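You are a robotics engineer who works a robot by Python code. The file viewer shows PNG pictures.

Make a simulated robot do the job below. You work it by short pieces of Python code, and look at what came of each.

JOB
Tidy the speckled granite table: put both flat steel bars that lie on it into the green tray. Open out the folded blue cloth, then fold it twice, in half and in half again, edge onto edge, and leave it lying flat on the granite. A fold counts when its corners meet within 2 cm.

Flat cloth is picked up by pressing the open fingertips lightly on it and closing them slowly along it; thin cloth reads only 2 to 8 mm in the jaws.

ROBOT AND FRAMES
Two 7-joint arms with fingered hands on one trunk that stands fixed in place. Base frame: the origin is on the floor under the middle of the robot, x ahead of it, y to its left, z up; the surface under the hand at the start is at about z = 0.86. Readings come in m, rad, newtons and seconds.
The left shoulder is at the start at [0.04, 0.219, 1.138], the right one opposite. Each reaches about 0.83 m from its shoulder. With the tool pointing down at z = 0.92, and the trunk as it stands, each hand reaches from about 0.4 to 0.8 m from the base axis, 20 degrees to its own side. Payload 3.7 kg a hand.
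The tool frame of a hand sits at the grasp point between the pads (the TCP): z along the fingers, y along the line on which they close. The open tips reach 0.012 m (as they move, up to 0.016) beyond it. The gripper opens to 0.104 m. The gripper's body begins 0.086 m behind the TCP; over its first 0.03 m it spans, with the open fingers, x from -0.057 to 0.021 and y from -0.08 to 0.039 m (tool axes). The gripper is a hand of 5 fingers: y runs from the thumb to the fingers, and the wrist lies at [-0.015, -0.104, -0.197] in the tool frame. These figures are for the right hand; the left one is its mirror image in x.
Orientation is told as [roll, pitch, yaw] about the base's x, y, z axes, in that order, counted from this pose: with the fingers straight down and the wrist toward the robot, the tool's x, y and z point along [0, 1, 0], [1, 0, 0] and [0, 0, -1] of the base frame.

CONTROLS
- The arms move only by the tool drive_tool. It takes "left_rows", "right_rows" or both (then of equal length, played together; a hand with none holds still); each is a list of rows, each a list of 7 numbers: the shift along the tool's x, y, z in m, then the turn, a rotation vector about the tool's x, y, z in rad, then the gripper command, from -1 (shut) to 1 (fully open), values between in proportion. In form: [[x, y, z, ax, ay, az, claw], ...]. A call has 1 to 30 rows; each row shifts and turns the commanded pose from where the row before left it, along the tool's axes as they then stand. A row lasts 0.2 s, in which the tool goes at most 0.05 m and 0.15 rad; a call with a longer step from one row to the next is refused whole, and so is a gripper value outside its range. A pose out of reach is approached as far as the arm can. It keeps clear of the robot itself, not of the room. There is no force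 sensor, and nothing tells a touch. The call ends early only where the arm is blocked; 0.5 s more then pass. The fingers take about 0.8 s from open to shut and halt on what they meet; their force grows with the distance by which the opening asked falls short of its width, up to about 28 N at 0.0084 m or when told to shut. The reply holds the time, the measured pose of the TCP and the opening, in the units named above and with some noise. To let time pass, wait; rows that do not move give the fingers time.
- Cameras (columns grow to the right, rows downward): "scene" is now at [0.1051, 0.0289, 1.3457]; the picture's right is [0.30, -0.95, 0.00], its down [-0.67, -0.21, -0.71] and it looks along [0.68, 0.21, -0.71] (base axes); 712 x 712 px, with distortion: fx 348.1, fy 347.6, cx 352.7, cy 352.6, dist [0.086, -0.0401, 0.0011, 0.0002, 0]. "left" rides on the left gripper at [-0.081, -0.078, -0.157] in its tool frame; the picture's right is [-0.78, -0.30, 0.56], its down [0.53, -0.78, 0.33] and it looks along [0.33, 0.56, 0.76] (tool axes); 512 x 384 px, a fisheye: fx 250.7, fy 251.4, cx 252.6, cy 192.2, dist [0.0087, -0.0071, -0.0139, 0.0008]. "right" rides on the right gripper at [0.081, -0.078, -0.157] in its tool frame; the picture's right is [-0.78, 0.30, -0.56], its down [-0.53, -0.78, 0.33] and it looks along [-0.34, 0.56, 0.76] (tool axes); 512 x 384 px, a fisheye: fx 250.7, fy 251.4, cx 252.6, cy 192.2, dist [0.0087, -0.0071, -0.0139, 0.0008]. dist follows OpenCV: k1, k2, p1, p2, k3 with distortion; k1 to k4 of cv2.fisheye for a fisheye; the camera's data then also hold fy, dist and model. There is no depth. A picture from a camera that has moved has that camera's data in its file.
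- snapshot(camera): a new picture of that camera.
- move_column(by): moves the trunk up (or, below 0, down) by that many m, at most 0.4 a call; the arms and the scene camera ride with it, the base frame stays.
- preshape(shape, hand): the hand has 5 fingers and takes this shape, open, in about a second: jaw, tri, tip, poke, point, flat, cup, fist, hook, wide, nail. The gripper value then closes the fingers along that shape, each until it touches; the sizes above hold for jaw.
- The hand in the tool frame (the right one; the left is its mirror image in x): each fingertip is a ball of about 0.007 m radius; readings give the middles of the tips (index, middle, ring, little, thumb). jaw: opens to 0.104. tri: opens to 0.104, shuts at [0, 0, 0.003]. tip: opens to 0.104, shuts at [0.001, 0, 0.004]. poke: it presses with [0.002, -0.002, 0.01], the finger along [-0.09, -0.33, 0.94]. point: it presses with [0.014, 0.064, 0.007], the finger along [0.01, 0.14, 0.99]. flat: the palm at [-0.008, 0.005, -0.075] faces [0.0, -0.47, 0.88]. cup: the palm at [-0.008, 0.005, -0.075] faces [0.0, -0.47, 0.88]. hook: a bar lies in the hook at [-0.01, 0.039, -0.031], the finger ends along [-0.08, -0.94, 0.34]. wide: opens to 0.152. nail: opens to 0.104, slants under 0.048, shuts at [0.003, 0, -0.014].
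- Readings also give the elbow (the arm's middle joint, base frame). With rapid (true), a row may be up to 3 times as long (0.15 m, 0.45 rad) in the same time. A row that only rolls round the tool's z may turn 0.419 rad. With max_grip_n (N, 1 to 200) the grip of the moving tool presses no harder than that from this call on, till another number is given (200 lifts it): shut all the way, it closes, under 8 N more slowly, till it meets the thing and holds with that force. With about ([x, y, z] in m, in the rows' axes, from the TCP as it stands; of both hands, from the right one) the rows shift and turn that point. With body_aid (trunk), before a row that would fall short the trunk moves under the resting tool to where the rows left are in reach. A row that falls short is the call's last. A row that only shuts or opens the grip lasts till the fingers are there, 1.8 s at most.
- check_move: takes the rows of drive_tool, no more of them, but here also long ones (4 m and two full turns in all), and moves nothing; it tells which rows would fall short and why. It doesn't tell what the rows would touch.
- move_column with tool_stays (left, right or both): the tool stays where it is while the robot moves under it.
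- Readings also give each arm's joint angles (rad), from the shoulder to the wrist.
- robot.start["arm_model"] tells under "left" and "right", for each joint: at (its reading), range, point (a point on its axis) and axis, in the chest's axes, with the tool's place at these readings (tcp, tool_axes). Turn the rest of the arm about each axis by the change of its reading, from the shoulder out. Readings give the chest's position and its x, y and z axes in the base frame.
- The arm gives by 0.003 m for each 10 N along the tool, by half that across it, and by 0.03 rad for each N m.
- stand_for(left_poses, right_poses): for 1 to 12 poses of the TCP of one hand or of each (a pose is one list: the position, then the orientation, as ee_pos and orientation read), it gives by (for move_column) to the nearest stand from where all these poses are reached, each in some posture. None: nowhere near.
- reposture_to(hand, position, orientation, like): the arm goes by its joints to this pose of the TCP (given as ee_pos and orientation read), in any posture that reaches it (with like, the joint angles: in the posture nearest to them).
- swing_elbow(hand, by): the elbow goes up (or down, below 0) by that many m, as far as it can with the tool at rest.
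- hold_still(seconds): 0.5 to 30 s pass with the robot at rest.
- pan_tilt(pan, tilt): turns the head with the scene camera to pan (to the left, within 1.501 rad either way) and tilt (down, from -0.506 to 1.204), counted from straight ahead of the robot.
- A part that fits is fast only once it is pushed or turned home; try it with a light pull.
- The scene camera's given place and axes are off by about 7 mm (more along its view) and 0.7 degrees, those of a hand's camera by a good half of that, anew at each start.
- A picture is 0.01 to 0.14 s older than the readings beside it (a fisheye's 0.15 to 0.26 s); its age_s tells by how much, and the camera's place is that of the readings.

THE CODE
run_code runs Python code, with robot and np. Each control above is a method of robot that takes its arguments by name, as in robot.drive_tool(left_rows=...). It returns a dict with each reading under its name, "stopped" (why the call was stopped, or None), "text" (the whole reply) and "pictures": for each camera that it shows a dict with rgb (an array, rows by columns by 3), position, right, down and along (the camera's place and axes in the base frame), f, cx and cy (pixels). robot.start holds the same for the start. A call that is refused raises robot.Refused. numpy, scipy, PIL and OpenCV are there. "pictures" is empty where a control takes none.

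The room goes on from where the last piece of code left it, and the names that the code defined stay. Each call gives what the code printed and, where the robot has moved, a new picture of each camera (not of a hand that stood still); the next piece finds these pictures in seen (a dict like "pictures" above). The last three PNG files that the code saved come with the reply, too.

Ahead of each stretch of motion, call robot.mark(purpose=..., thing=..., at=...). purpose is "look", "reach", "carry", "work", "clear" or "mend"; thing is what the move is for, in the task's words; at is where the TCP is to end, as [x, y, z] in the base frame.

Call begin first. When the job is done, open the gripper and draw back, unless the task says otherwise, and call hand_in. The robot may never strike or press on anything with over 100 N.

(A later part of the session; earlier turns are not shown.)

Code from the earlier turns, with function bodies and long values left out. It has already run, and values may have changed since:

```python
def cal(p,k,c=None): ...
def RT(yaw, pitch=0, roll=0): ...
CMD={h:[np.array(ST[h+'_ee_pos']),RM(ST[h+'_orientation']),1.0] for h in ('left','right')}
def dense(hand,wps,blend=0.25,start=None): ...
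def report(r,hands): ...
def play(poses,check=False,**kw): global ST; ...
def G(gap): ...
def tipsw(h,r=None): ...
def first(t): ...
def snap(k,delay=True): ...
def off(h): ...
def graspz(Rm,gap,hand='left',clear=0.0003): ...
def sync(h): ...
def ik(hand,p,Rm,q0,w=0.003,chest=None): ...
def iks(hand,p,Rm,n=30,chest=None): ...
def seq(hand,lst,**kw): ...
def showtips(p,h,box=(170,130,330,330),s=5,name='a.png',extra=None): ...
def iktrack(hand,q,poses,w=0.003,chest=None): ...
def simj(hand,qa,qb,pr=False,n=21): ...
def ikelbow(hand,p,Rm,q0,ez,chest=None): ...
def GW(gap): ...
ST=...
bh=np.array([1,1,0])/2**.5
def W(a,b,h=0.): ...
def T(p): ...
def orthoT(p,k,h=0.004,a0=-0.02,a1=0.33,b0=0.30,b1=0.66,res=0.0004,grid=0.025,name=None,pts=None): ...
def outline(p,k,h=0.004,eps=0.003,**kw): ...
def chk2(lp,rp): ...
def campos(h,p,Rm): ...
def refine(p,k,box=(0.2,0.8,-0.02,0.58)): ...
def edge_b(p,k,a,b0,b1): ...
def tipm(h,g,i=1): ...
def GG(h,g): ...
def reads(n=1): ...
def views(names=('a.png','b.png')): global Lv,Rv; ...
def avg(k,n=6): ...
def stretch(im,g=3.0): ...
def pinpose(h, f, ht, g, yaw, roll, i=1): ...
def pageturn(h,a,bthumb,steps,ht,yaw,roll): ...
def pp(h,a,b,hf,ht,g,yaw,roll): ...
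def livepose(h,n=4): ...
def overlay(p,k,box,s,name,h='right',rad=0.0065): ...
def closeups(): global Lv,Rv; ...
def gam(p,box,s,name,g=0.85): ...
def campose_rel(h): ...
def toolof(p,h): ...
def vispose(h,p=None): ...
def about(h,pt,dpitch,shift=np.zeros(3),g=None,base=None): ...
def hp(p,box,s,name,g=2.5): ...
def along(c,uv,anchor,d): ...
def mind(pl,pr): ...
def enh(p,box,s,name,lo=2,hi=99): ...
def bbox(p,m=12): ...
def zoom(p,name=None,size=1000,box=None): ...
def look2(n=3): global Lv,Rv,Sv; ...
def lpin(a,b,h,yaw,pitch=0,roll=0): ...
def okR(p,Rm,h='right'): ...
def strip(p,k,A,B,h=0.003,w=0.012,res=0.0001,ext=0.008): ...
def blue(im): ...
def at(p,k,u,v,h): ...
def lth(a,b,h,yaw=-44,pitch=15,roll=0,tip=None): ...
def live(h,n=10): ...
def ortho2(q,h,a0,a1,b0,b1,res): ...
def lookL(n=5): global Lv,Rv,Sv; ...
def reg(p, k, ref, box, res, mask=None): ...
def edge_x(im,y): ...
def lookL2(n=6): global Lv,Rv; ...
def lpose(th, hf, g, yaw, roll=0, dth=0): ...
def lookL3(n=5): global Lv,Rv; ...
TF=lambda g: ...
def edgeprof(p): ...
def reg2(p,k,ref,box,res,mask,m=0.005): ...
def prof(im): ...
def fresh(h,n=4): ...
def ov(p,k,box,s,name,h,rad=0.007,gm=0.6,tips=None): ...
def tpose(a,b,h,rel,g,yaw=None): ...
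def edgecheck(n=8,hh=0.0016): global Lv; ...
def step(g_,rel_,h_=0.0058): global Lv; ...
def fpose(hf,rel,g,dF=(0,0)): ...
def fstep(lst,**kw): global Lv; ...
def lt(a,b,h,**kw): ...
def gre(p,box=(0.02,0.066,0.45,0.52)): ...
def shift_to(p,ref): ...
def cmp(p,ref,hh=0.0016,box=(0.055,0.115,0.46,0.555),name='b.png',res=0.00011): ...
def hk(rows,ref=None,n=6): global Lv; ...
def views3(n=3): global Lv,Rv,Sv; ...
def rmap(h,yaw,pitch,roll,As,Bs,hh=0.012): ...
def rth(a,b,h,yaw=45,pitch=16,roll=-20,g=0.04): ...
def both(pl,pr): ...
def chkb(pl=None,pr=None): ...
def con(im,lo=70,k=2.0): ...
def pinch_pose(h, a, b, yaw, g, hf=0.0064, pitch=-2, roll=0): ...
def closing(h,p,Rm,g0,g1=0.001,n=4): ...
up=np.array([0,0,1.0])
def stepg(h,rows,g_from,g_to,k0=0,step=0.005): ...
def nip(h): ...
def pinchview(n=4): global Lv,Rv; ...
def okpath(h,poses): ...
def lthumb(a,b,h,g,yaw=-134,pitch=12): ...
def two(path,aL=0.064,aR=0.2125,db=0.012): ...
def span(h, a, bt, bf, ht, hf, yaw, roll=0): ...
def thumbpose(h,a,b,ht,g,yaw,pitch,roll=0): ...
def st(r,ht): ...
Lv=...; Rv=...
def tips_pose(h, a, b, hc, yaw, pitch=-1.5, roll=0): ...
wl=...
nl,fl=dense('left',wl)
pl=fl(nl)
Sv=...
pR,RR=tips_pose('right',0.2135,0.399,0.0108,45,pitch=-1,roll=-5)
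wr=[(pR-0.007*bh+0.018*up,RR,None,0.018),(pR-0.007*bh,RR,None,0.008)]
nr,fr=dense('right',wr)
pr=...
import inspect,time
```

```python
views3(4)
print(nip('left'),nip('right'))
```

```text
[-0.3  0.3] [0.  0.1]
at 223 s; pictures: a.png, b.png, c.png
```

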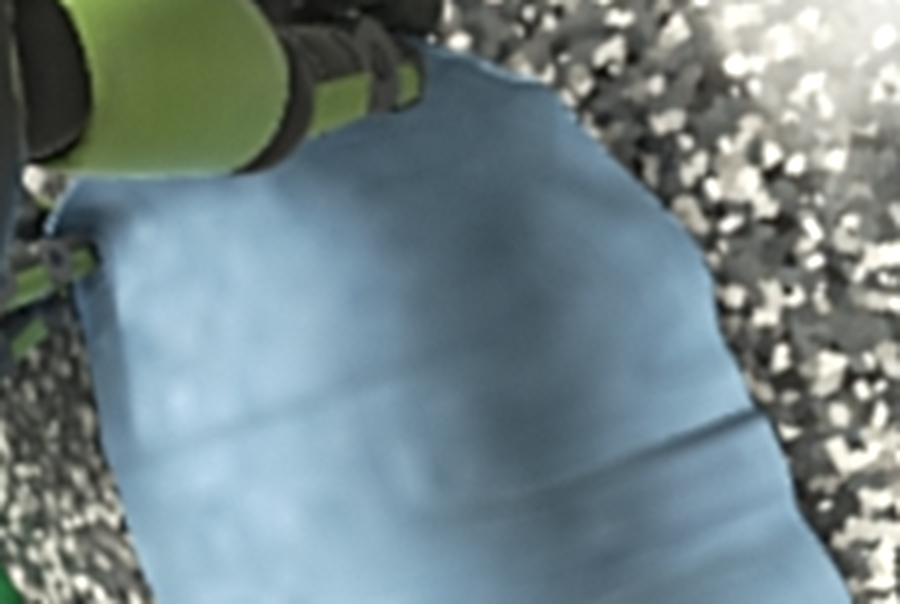

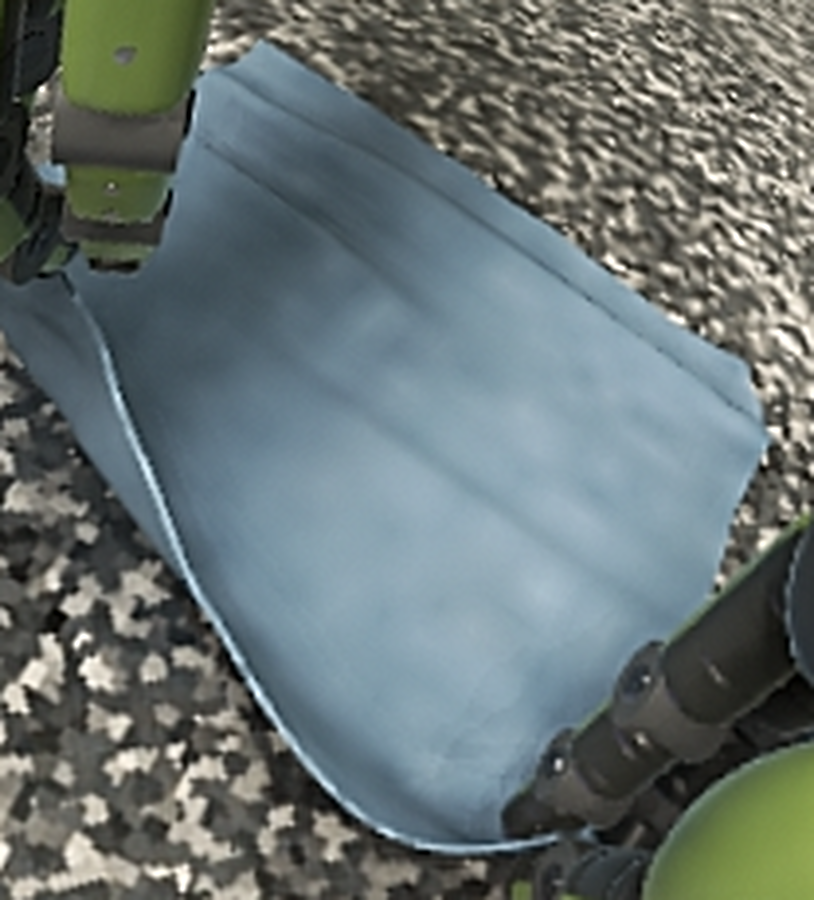

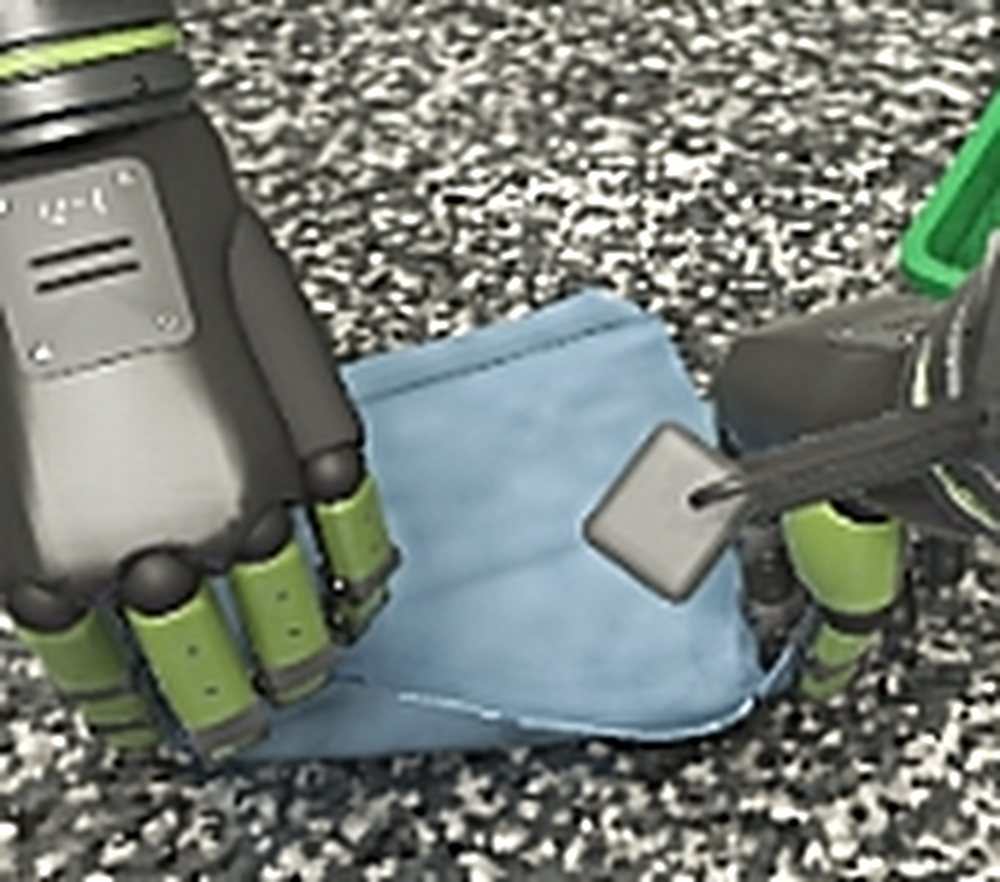

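```python
ims=[]
for p,k in ((Lv,'left'),(Rv,'right'),(Sv,'scene')):
    orthoT(p,k,0.002,0.0,0.275,0.36,0.61,0.0003,name={'left':'a.png','right':'b.png','scene':'c.png'}[k])
# reach checks for the end of the arc
for pt in (0,-10,-20,-30):
    print('R',pt,okpath('right',[tips_pose('right',0.224,0.44,0.07,45,-1,-5),tips_pose('right',0.224,0.50,0.06,45,pt*0.7,-5),tips_pose('right',0.222,0.548,0.014,44,pt,-5)]))
for pt in (0,15,30,45):
    print('L',pt,okpath('left',[tips_pose('left',0.055,0.45,0.07,-138,0,0),tips_pose('left',0.055,0.51,0.06,-137,pt*0.7,0),tips_pose('left',0.054,0.562,0.014,-137,pt,0)]))
```

```text
R 0 (True, 'every row is in reach\nright fingertips at the last pose, as now bent (base frame): [[0.543, 0.238, 0.874], [0.553, 0.224, 0.873], [0.564, 0.21, 0.875]')
R -10 (False, 'right hand would fall short: row 3 (row 3: joint 2 at its end (1 is at the shoulder); short by 0.012 m and 0.017 rad; no clear posture reaches the las')
R -20 (False, 'right hand would fall short: row 3 (row 3: joint 2 at its end (1 is at the shoulder); short by 0.045 m and 0.07 rad; no clear posture reaches the last')
R -30 (False, 'right hand would fall short: row 3 (row 3: joint 2 at its end (1 is at the shoulder); short by 0.068 m and 0.175 rad; no clear posture reaches the las')
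L 0 (True, 'every row is in reach\nleft fingertips at the last pose, as now bent (base frame): [[0.429, 0.363, 0.874], [0.441, 0.349, 0.873], [0.453, 0.34, 0.877],')
L 15 (True, 'every row is in reach\nleft fingertips at the last pose, as now bent (base frame): [[0.429, 0.363, 0.874], [0.441, 0.349, 0.874], [0.454, 0.34, 0.877],')
L 30 (False, 'left hand would fall short: row 3 (row 3: joint 5, 6 at its end (1 is at the shoulder); short by 0.036 m and 0.087 rad; no clear posture reaches the l')
L 45 (False, 'left hand would fall short: row 2, 3 (row 2: joint 6 at its end (1 is at the shoulder); short by 0.004 m and 0.035 rad; no clear posture reaches the l')
at 223 s; pictures: scene, a.png, b.png, c.png
```

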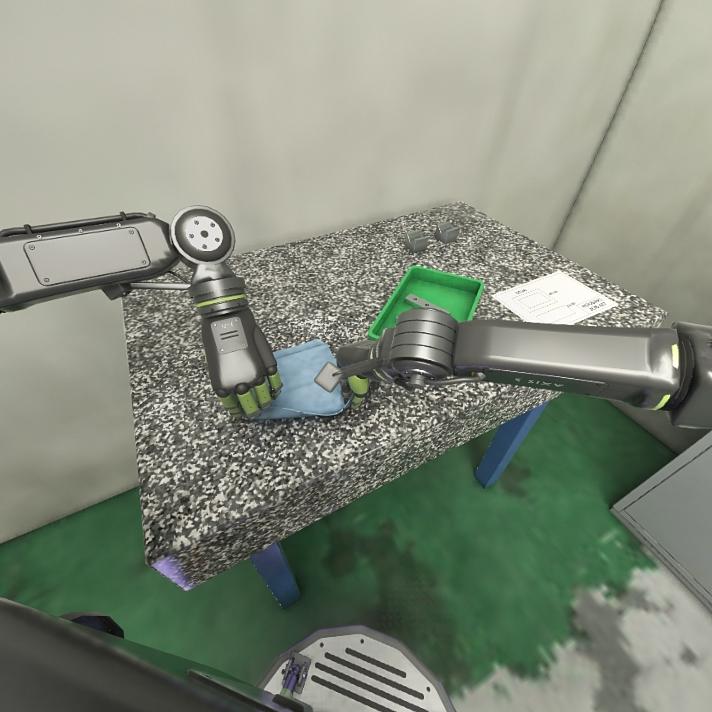

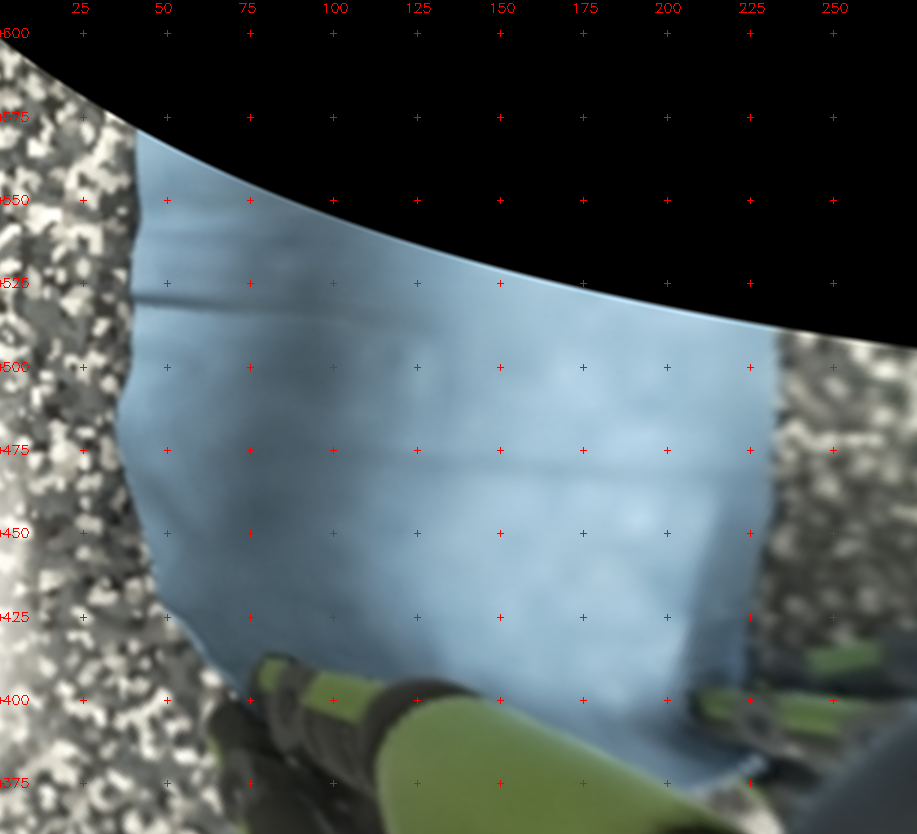

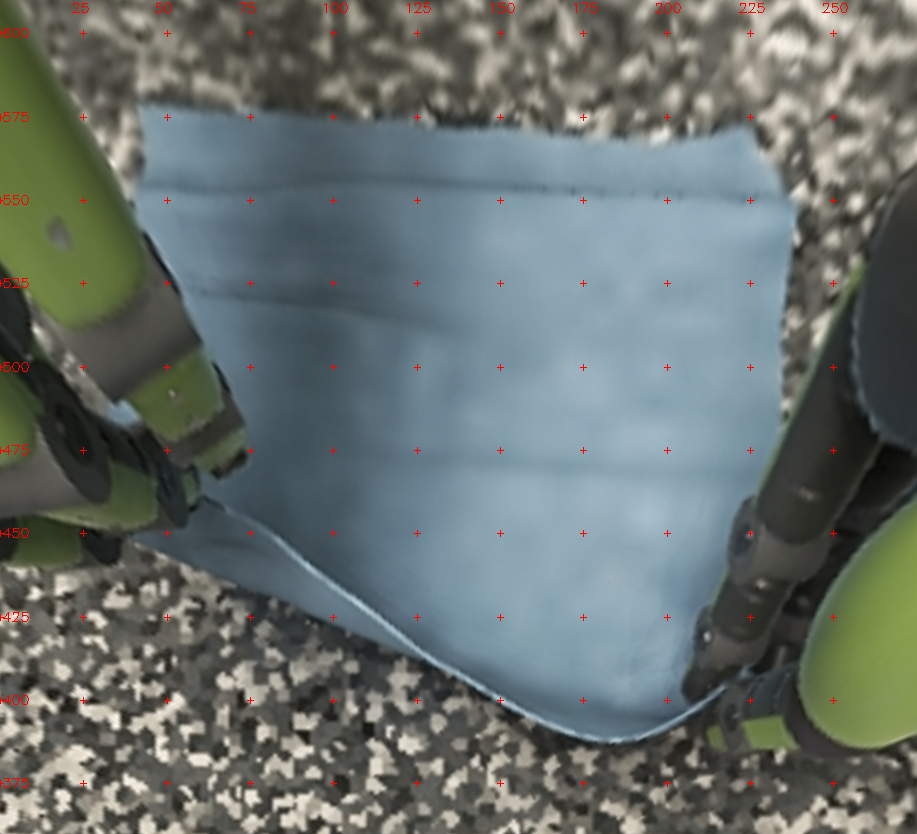

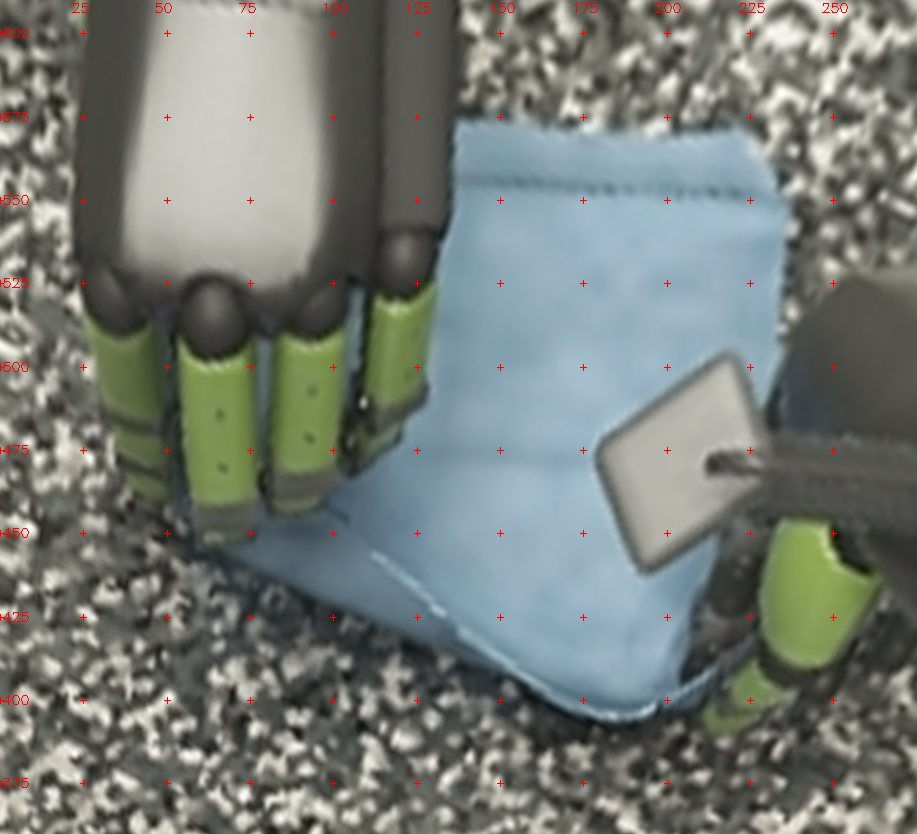

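```python
def P_(h,a,b,hc,yaw,pitch=-1,roll=0,v=0.012,g=None):
    p,Rm=tips_pose(h,a,b,hc,yaw,pitch,roll); return (p,Rm,g,v)
wl=[P_('left',0.055,0.428,0.063,-139,0,0,0.002),P_('left',0.051,0.455,0.074,-138,0,0,0.012)]
wr=[P_('right',0.215,0.404,0.030,45,-1,-5,0.010),P_('right',0.219,0.420,0.058,44,-1,-5,0.014),P_('right',0.221,0.448,0.074,43,-1,-5,0.014)]
nl,fl=dense('left',wl); nr,fr=dense('right',wr); n=max(nl,nr); pl,pr=fl(n),fr(n)
print(n,chkb(pl,pr),mind(pl,pr),np.round([np.linalg.norm(x[0]-y[0]) for x,y in zip(pl,pr)],3))
robot.mark(purpose='work',thing='blue cloth, first fold',at=[float(v) for v in pr[-1][0]])
play({'left':pl,'right':pr})
views3(3)
print(nip('left'),nip('right'))
```

```text
8 True 0.10720905139214187 [0.166 0.165 0.164 0.165 0.166 0.168 0.17  0.17 ]
left pos [0.3566, 0.2872, 0.9386] err mm [-0.3  2.7  1.9] rot [ 0.     0.    -0.004] gap 0.0 q [1.627, 1.127, -1.628, 1.756, 2.224, -1.691, -1.751] elbow [0.1952, 0.4946, 1.1425]
right pos [0.4732, 0.16, 0.939] err mm [0.1 0.2 3.5] rot [ 0.    -0.003  0.002] gap 0.0 q [1.642, 0.072, -1.646, 1.506, -1.887, 0.981, -2.304] elbow [0.3577, -0.2247, 1.1576]
stopped None clock 225.4 chest [0.0021, 0.0012, 1.1327]
[-0.3  0.3] [-1.2 -1.2]
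at 225 s; pictures: scene, right, left, a.png, b.png, c.png
```

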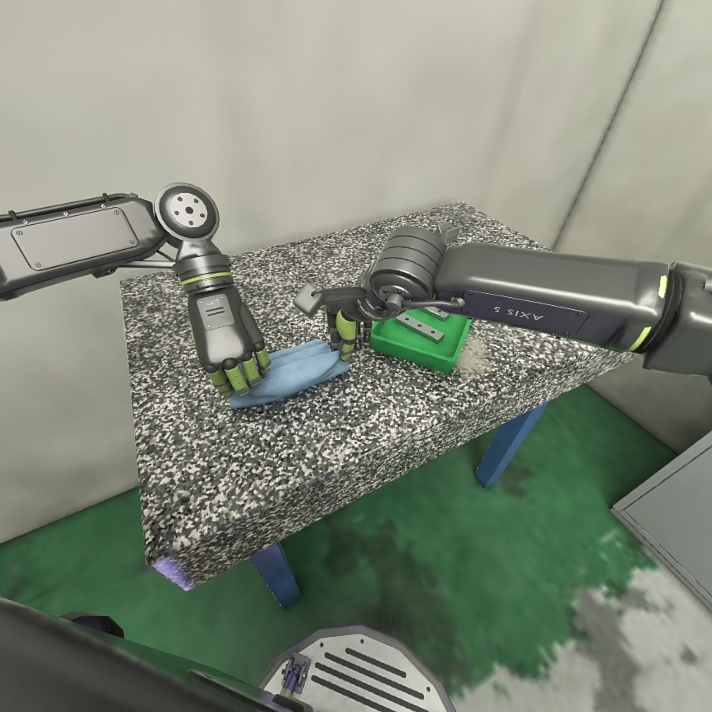

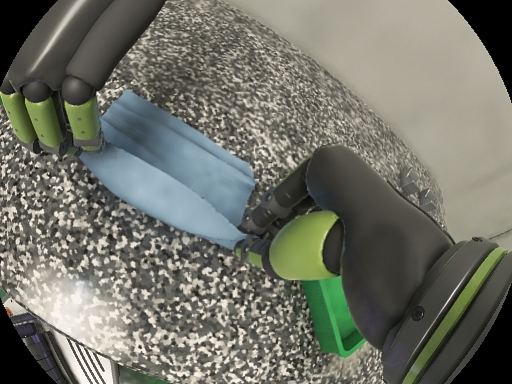

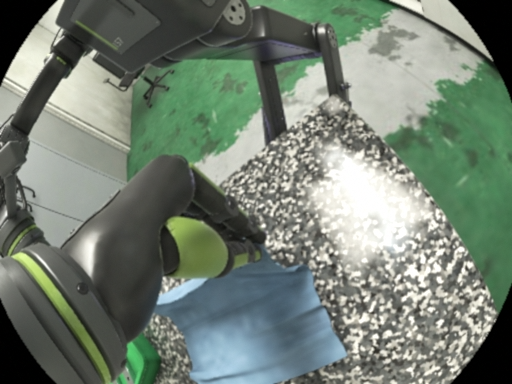

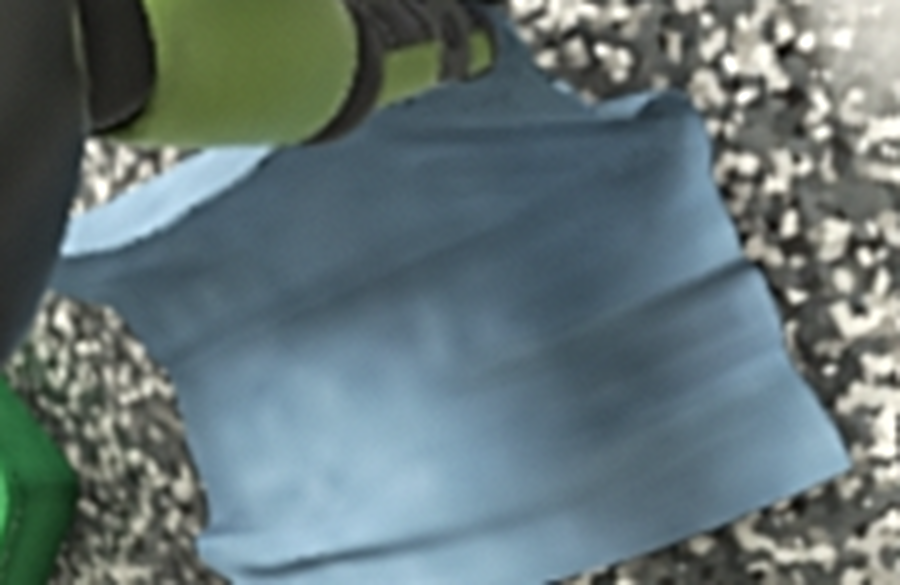

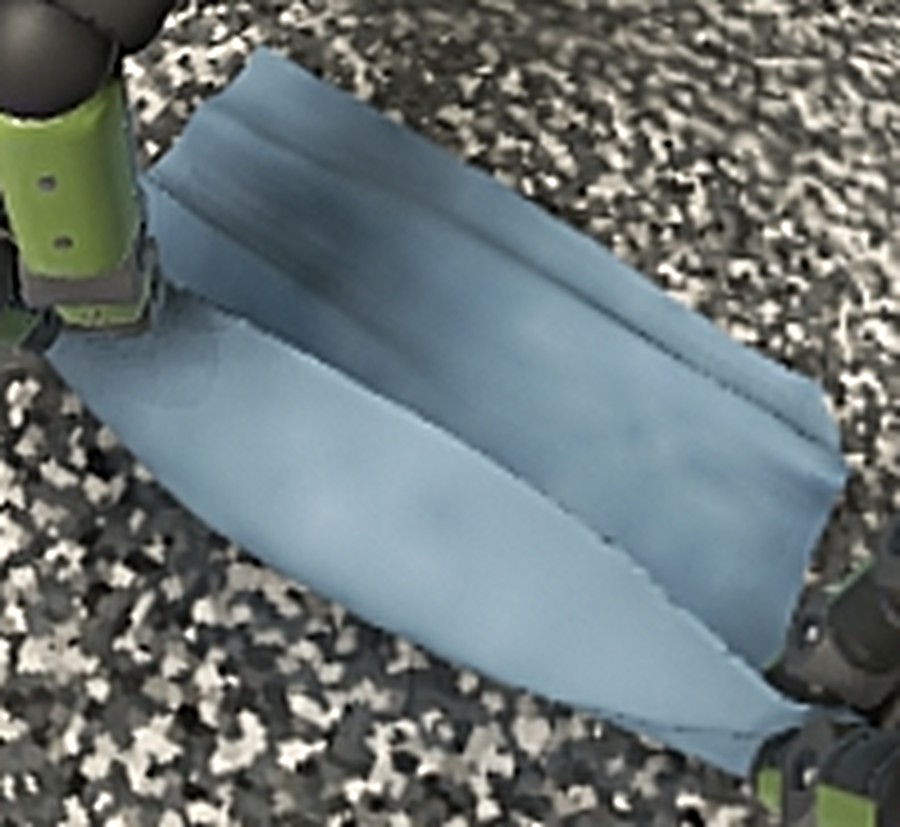

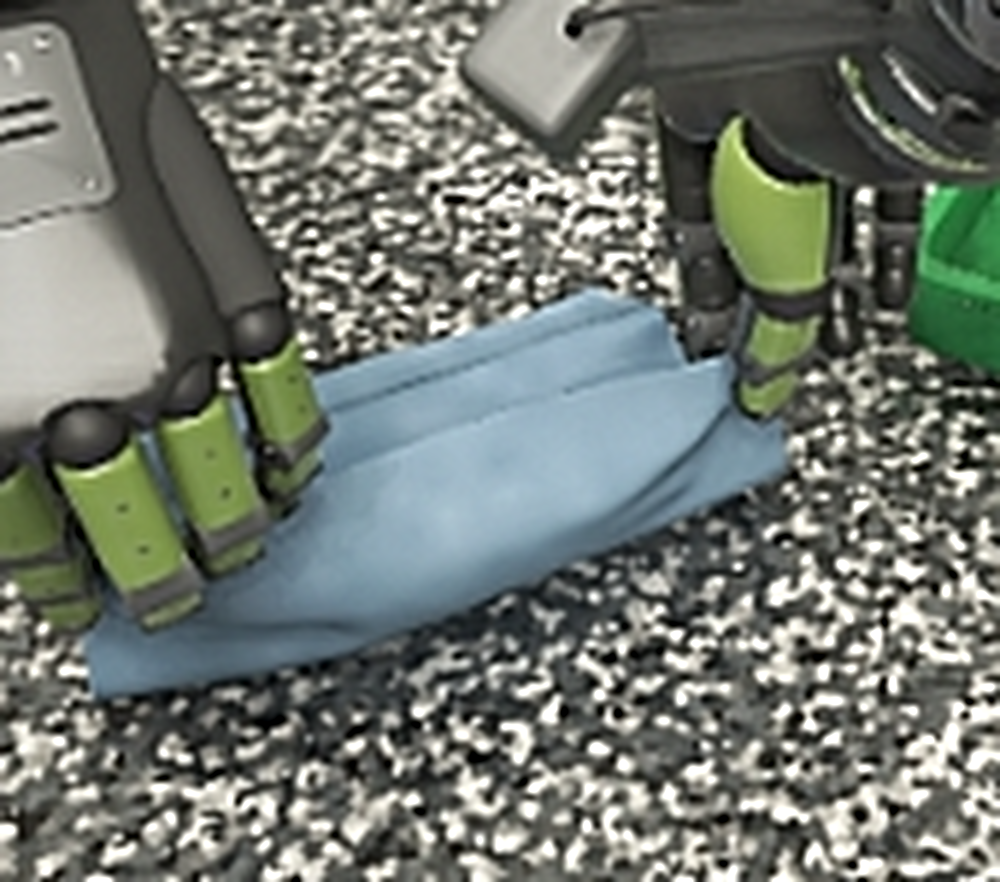

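```python
pinchview(5)
orthoT(Lv,'left',0.002,0.0,0.275,0.40,0.61,0.0003,name='b.png')
orthoT(Rv,'right',0.002,0.0,0.275,0.40,0.61,0.0003,name='c.png');
```

```text
clearance L [-0.3  0.3] R [-1.2 -1.2] tips h [72.9 71.8 72.5] [75.3 74.8 75. ]
at 225 s; pictures: a.png, b.png, c.png
```

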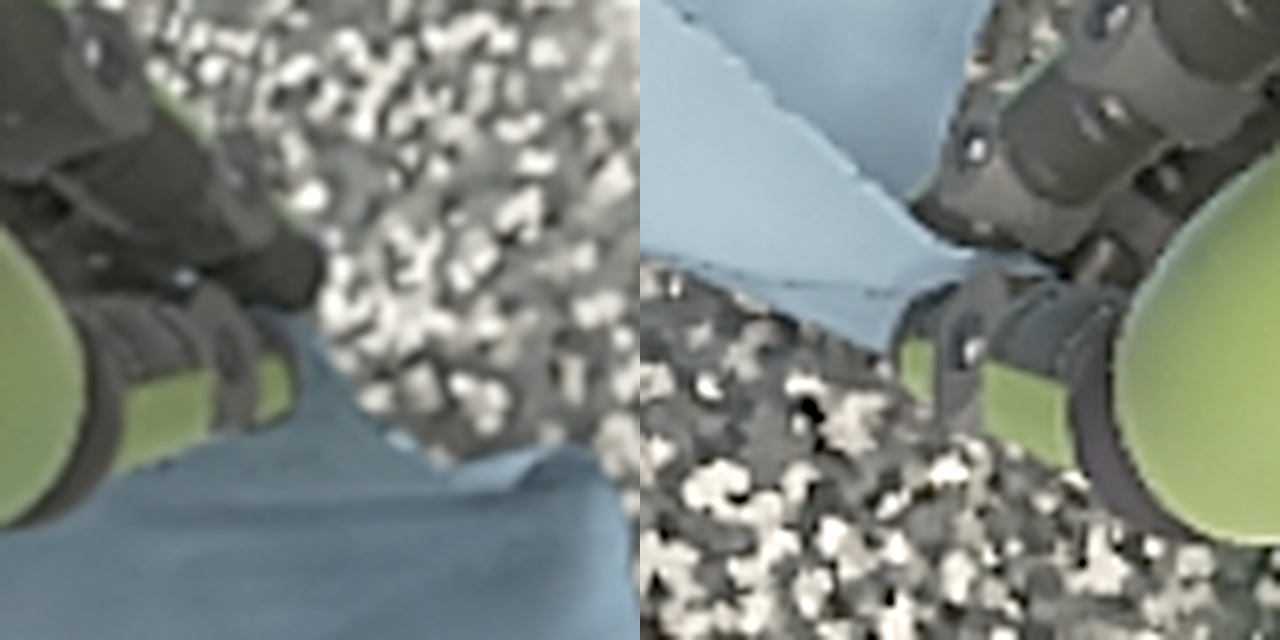

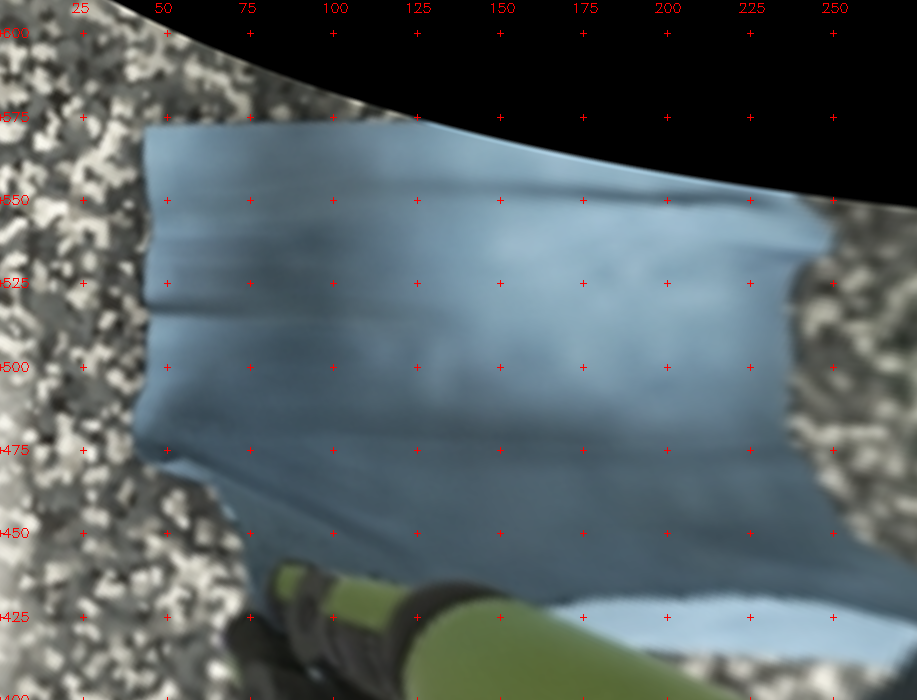

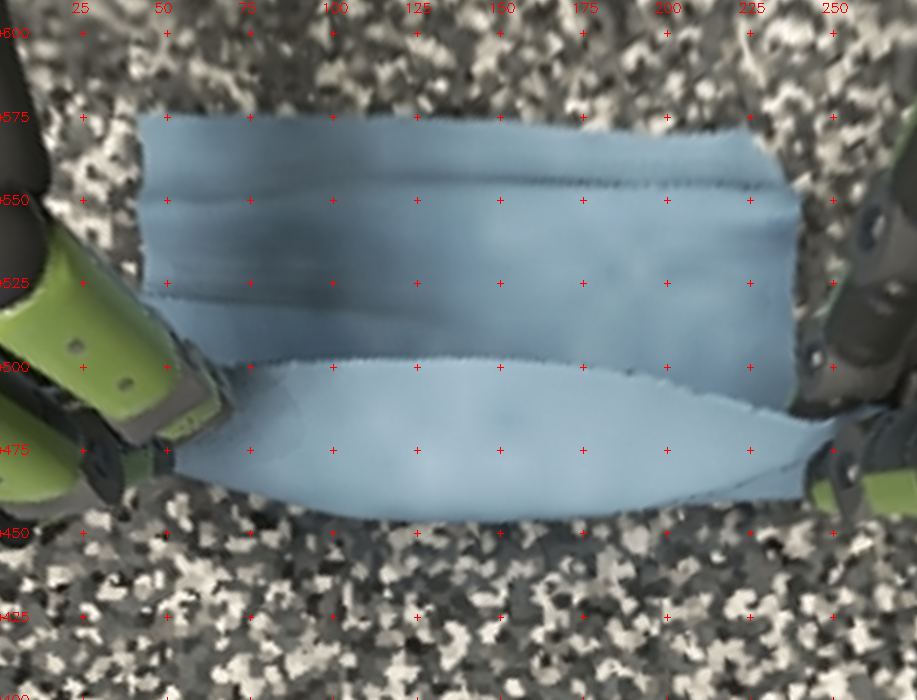

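```python
orthoT(Sv,'scene',0.035,0.15,0.50,0.42,0.75,0.0005,name='a.png');
wl=[P_('left',0.052,0.500,0.074,-137,3,0,0.016),P_('left',0.053,0.535,0.055,-136,8,0,0.016),P_('left',0.053,0.555,0.030,-136,12,0,0.012)]
wr=[P_('right',0.222,0.493,0.074,43,-1,-4,0.016),P_('right',0.223,0.528,0.055,43,-2,-3,0.016),P_('right',0.223,0.547,0.030,43,-2,-2,0.012)]
nl,fl=dense('left',wl); nr,fr=dense('right',wr); n=max(nl,nr); pl,pr=fl(n),fr(n)
print(n,chkb(pl,pr),mind(pl,pr),np.round([np.linalg.norm(x[0]-y[0]) for x,y in zip(pl,pr)],3))
for yw,pt,rl in ((43,-2,-2),(43,-4,-2),(40,-5,0),(35,-6,0),(43,-5,5),(43,-5,-10)):
    print(yw,pt,rl,okpath('right',[x[:2] for x in wr]+[tips_pose('right',0.223,0.555,0.016,yw,pt,rl),tips_pose('right',0.223,0.575,0.014,yw,pt+3,rl)]))
```

```text
10 True 0.12347544301446085 [0.17 0.17 0.17 0.17 0.17 0.17 0.17 0.17 0.17 0.17]
43 -2 -2 (True, 'every row is in reach\nright fingertips at the last pose, as now bent (base frame): [[0.563, 0.256, 0.874], [0.573, 0.242, 0.874], [0.583, 0.228, 0.877')
43 -4 -2 (False, 'right hand would fall short: row 5 (row 5: joint 2 at its end (1 is at the shoulder); short by 0.012 m and 0.017 rad; no clear posture reaches the las')
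40 -5 0 (False, 'right hand would fall short: row 5 (row 5: joint 2 at its end (1 is at the shoulder); short by 0.022 m and 0.052 rad; no clear posture reaches the las')
35 -6 0 (False, 'right hand would fall short: row 4, 5 (row 4: joint 2 at its end (1 is at the shoulder); short by 0.004 m and 0.035 rad; no clear posture reaches the ')
43 -5 5 (False, 'right hand would fall short: row 4, 5 (row 4: joint 2 at its end (1 is at the shoulder); short by 0.003 m and 0.017 rad; no clear posture reaches the ')
43 -5 -10 (False, 'right hand would fall short: row 5 (row 5: joint 2 at its end (1 is at the shoulder); short by 0.012 m and 0.017 rad; no clear posture reaches the las')
at 225 s; pictures: scene, a.png
```

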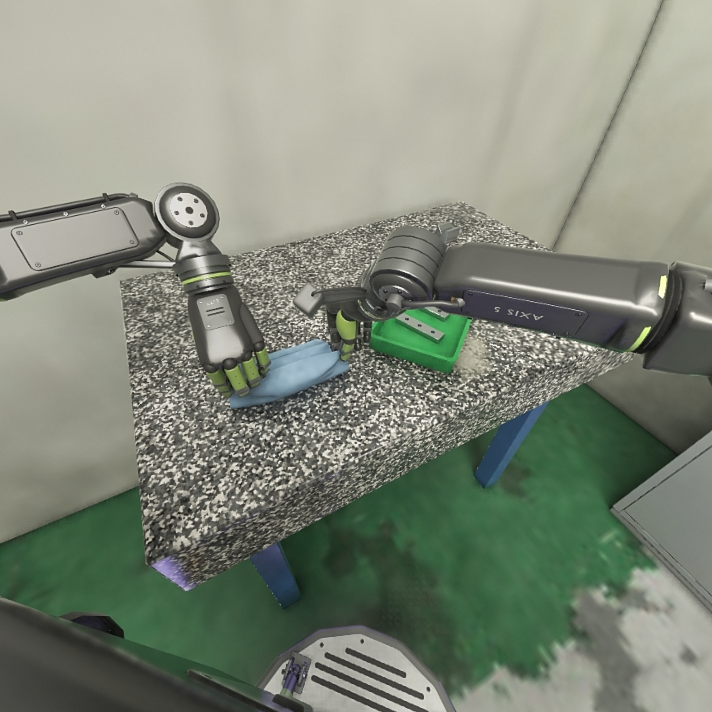

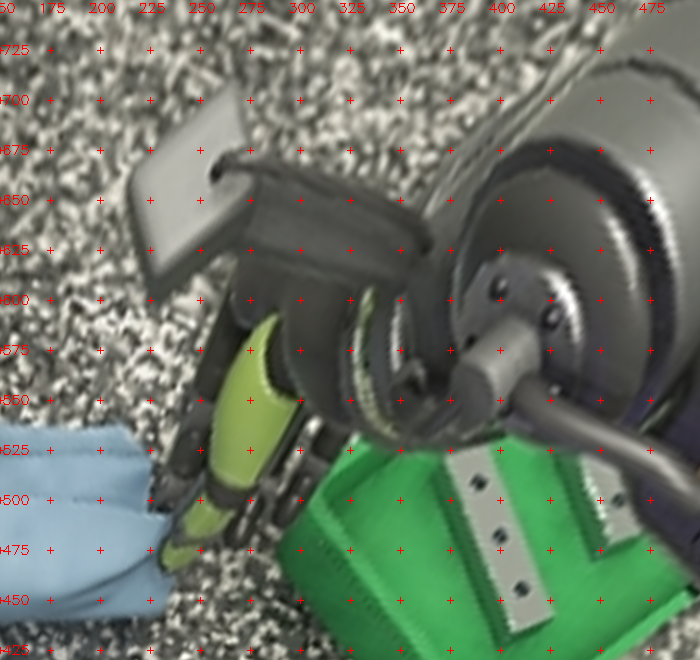

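```python
robot.mark(purpose='work',thing='blue cloth, first fold',at=[float(v) for v in pr[-1][0]])
play({'left':pl,'right':pr})
time.sleep(0.5); Lv,Rv,Sv=avg('left',4),avg('right',4),avg('scene',4)
print(nip('left'),nip('right'))
for p,k in ((Lv,'left'),(Rv,'right'),(Sv,'scene')):
    orthoT(p,k,0.002,0.0,0.275,0.43,0.62,0.0003,name={'left':'a.png','right':'b.png','scene':'c.png'}[k])
```

```text
left pos [0.4288, 0.3557, 0.8951] err mm [-0.7  1.4  2.5] rot [ 0.002  0.001 -0.005] gap 0.0 q [1.464, 0.906, -1.625, 1.028, 2.26, -1.948, -2.171] elbow [0.2503, 0.4566, 1.1113]
right pos [0.544, 0.23, 0.8953] err mm [-0.4  1.4  3.8] rot [ 0.007 -0.    -0.001] gap 0.0 q [1.522, -0.284, -1.655, 0.827, -1.784, 0.902, -2.677] elbow [0.3373, -0.1118, 1.1201]
stopped None clock 227.9 chest [0.0032, 0.0021, 1.137]
[-1.  -0.3] [-1.4 -1.7]
at 228 s; pictures: scene, right, left, a.png, b.png, c.png
```

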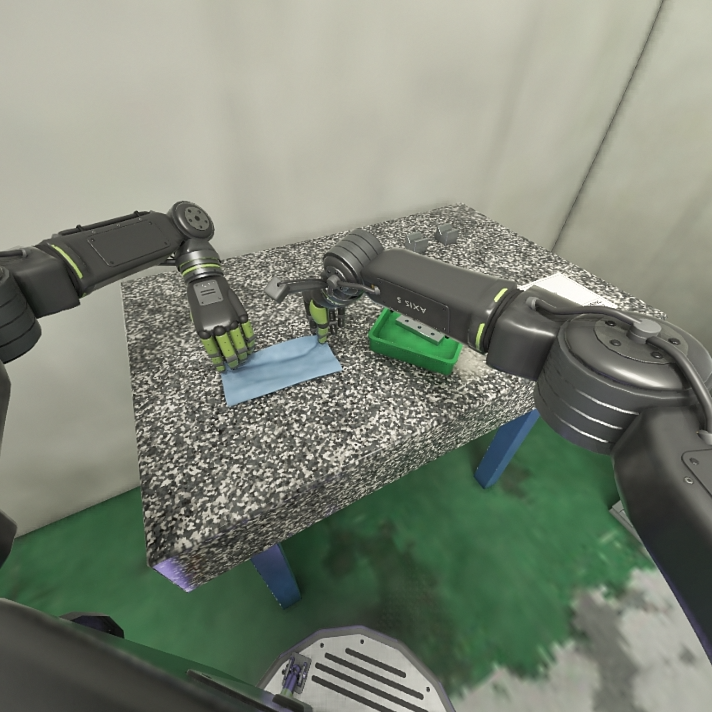

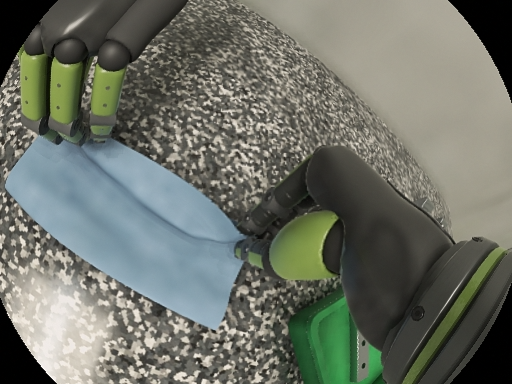

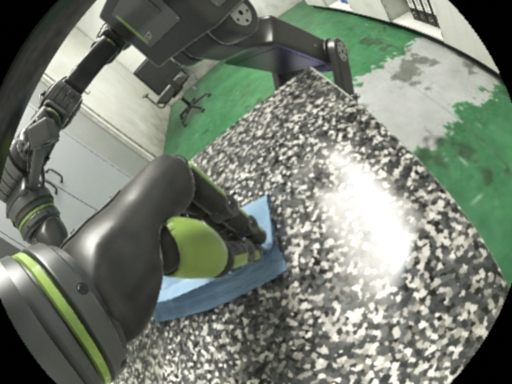

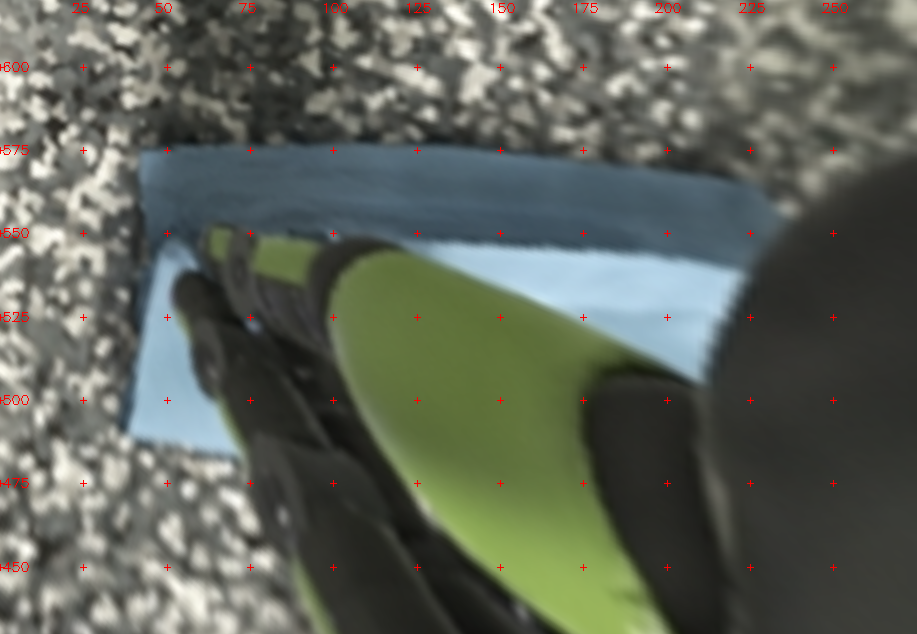

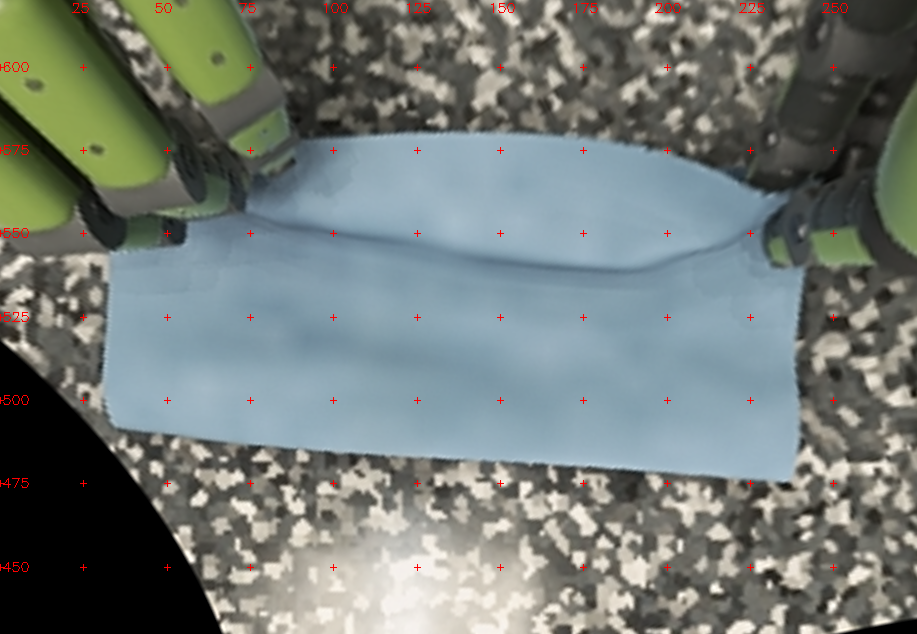

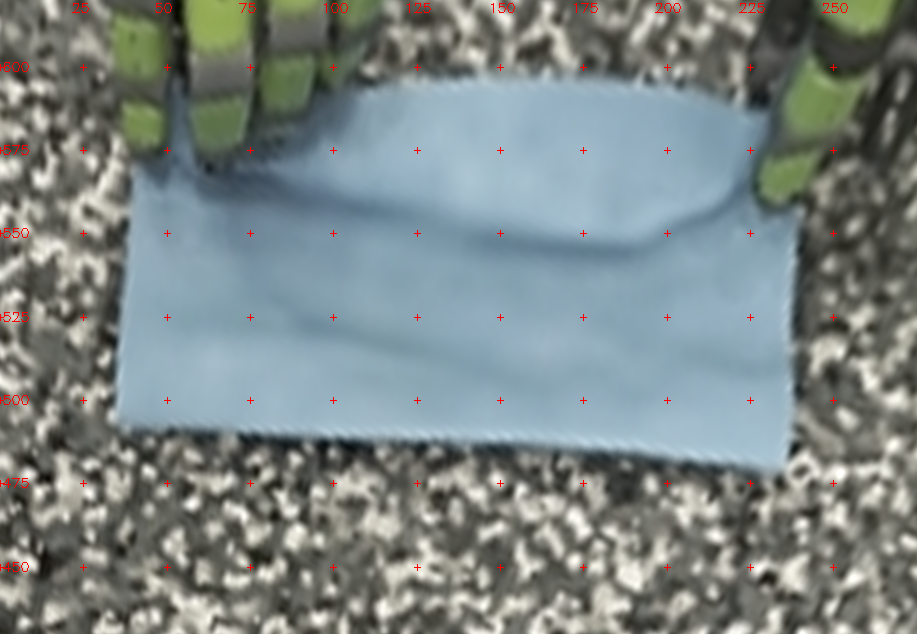

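```python
pinchview(5)
zoom(Lv,'b.png',900,(200,180,310,310)); zoom(Rv,'c.png',900,(0,100,140,220));
print(np.round([T(np.array(t))*1000 for t in ST['left_fingertips']]),np.round([T(np.array(t))*1000 for t in ST['right_fingertips']]))
```

```text
clearance L [-1.  -0.3] R [-1.4 -1.7] tips h [30.5 29.6 28.5] [30.8 31.1 31.1]
[[  -7.   -4. -856.]
 [   7.   10. -855.]
 [  19.   19. -859.]
 [  29.   32. -872.]
 [   6.   -3. -856.]] [[   1.    7. -856.]
 [  -8.   -6. -857.]
 [ -20.  -20. -860.]
 [ -31.  -29. -872.]
 [   3.   -5. -856.]]
at 228 s; pictures: a.png, b.png, c.png
```

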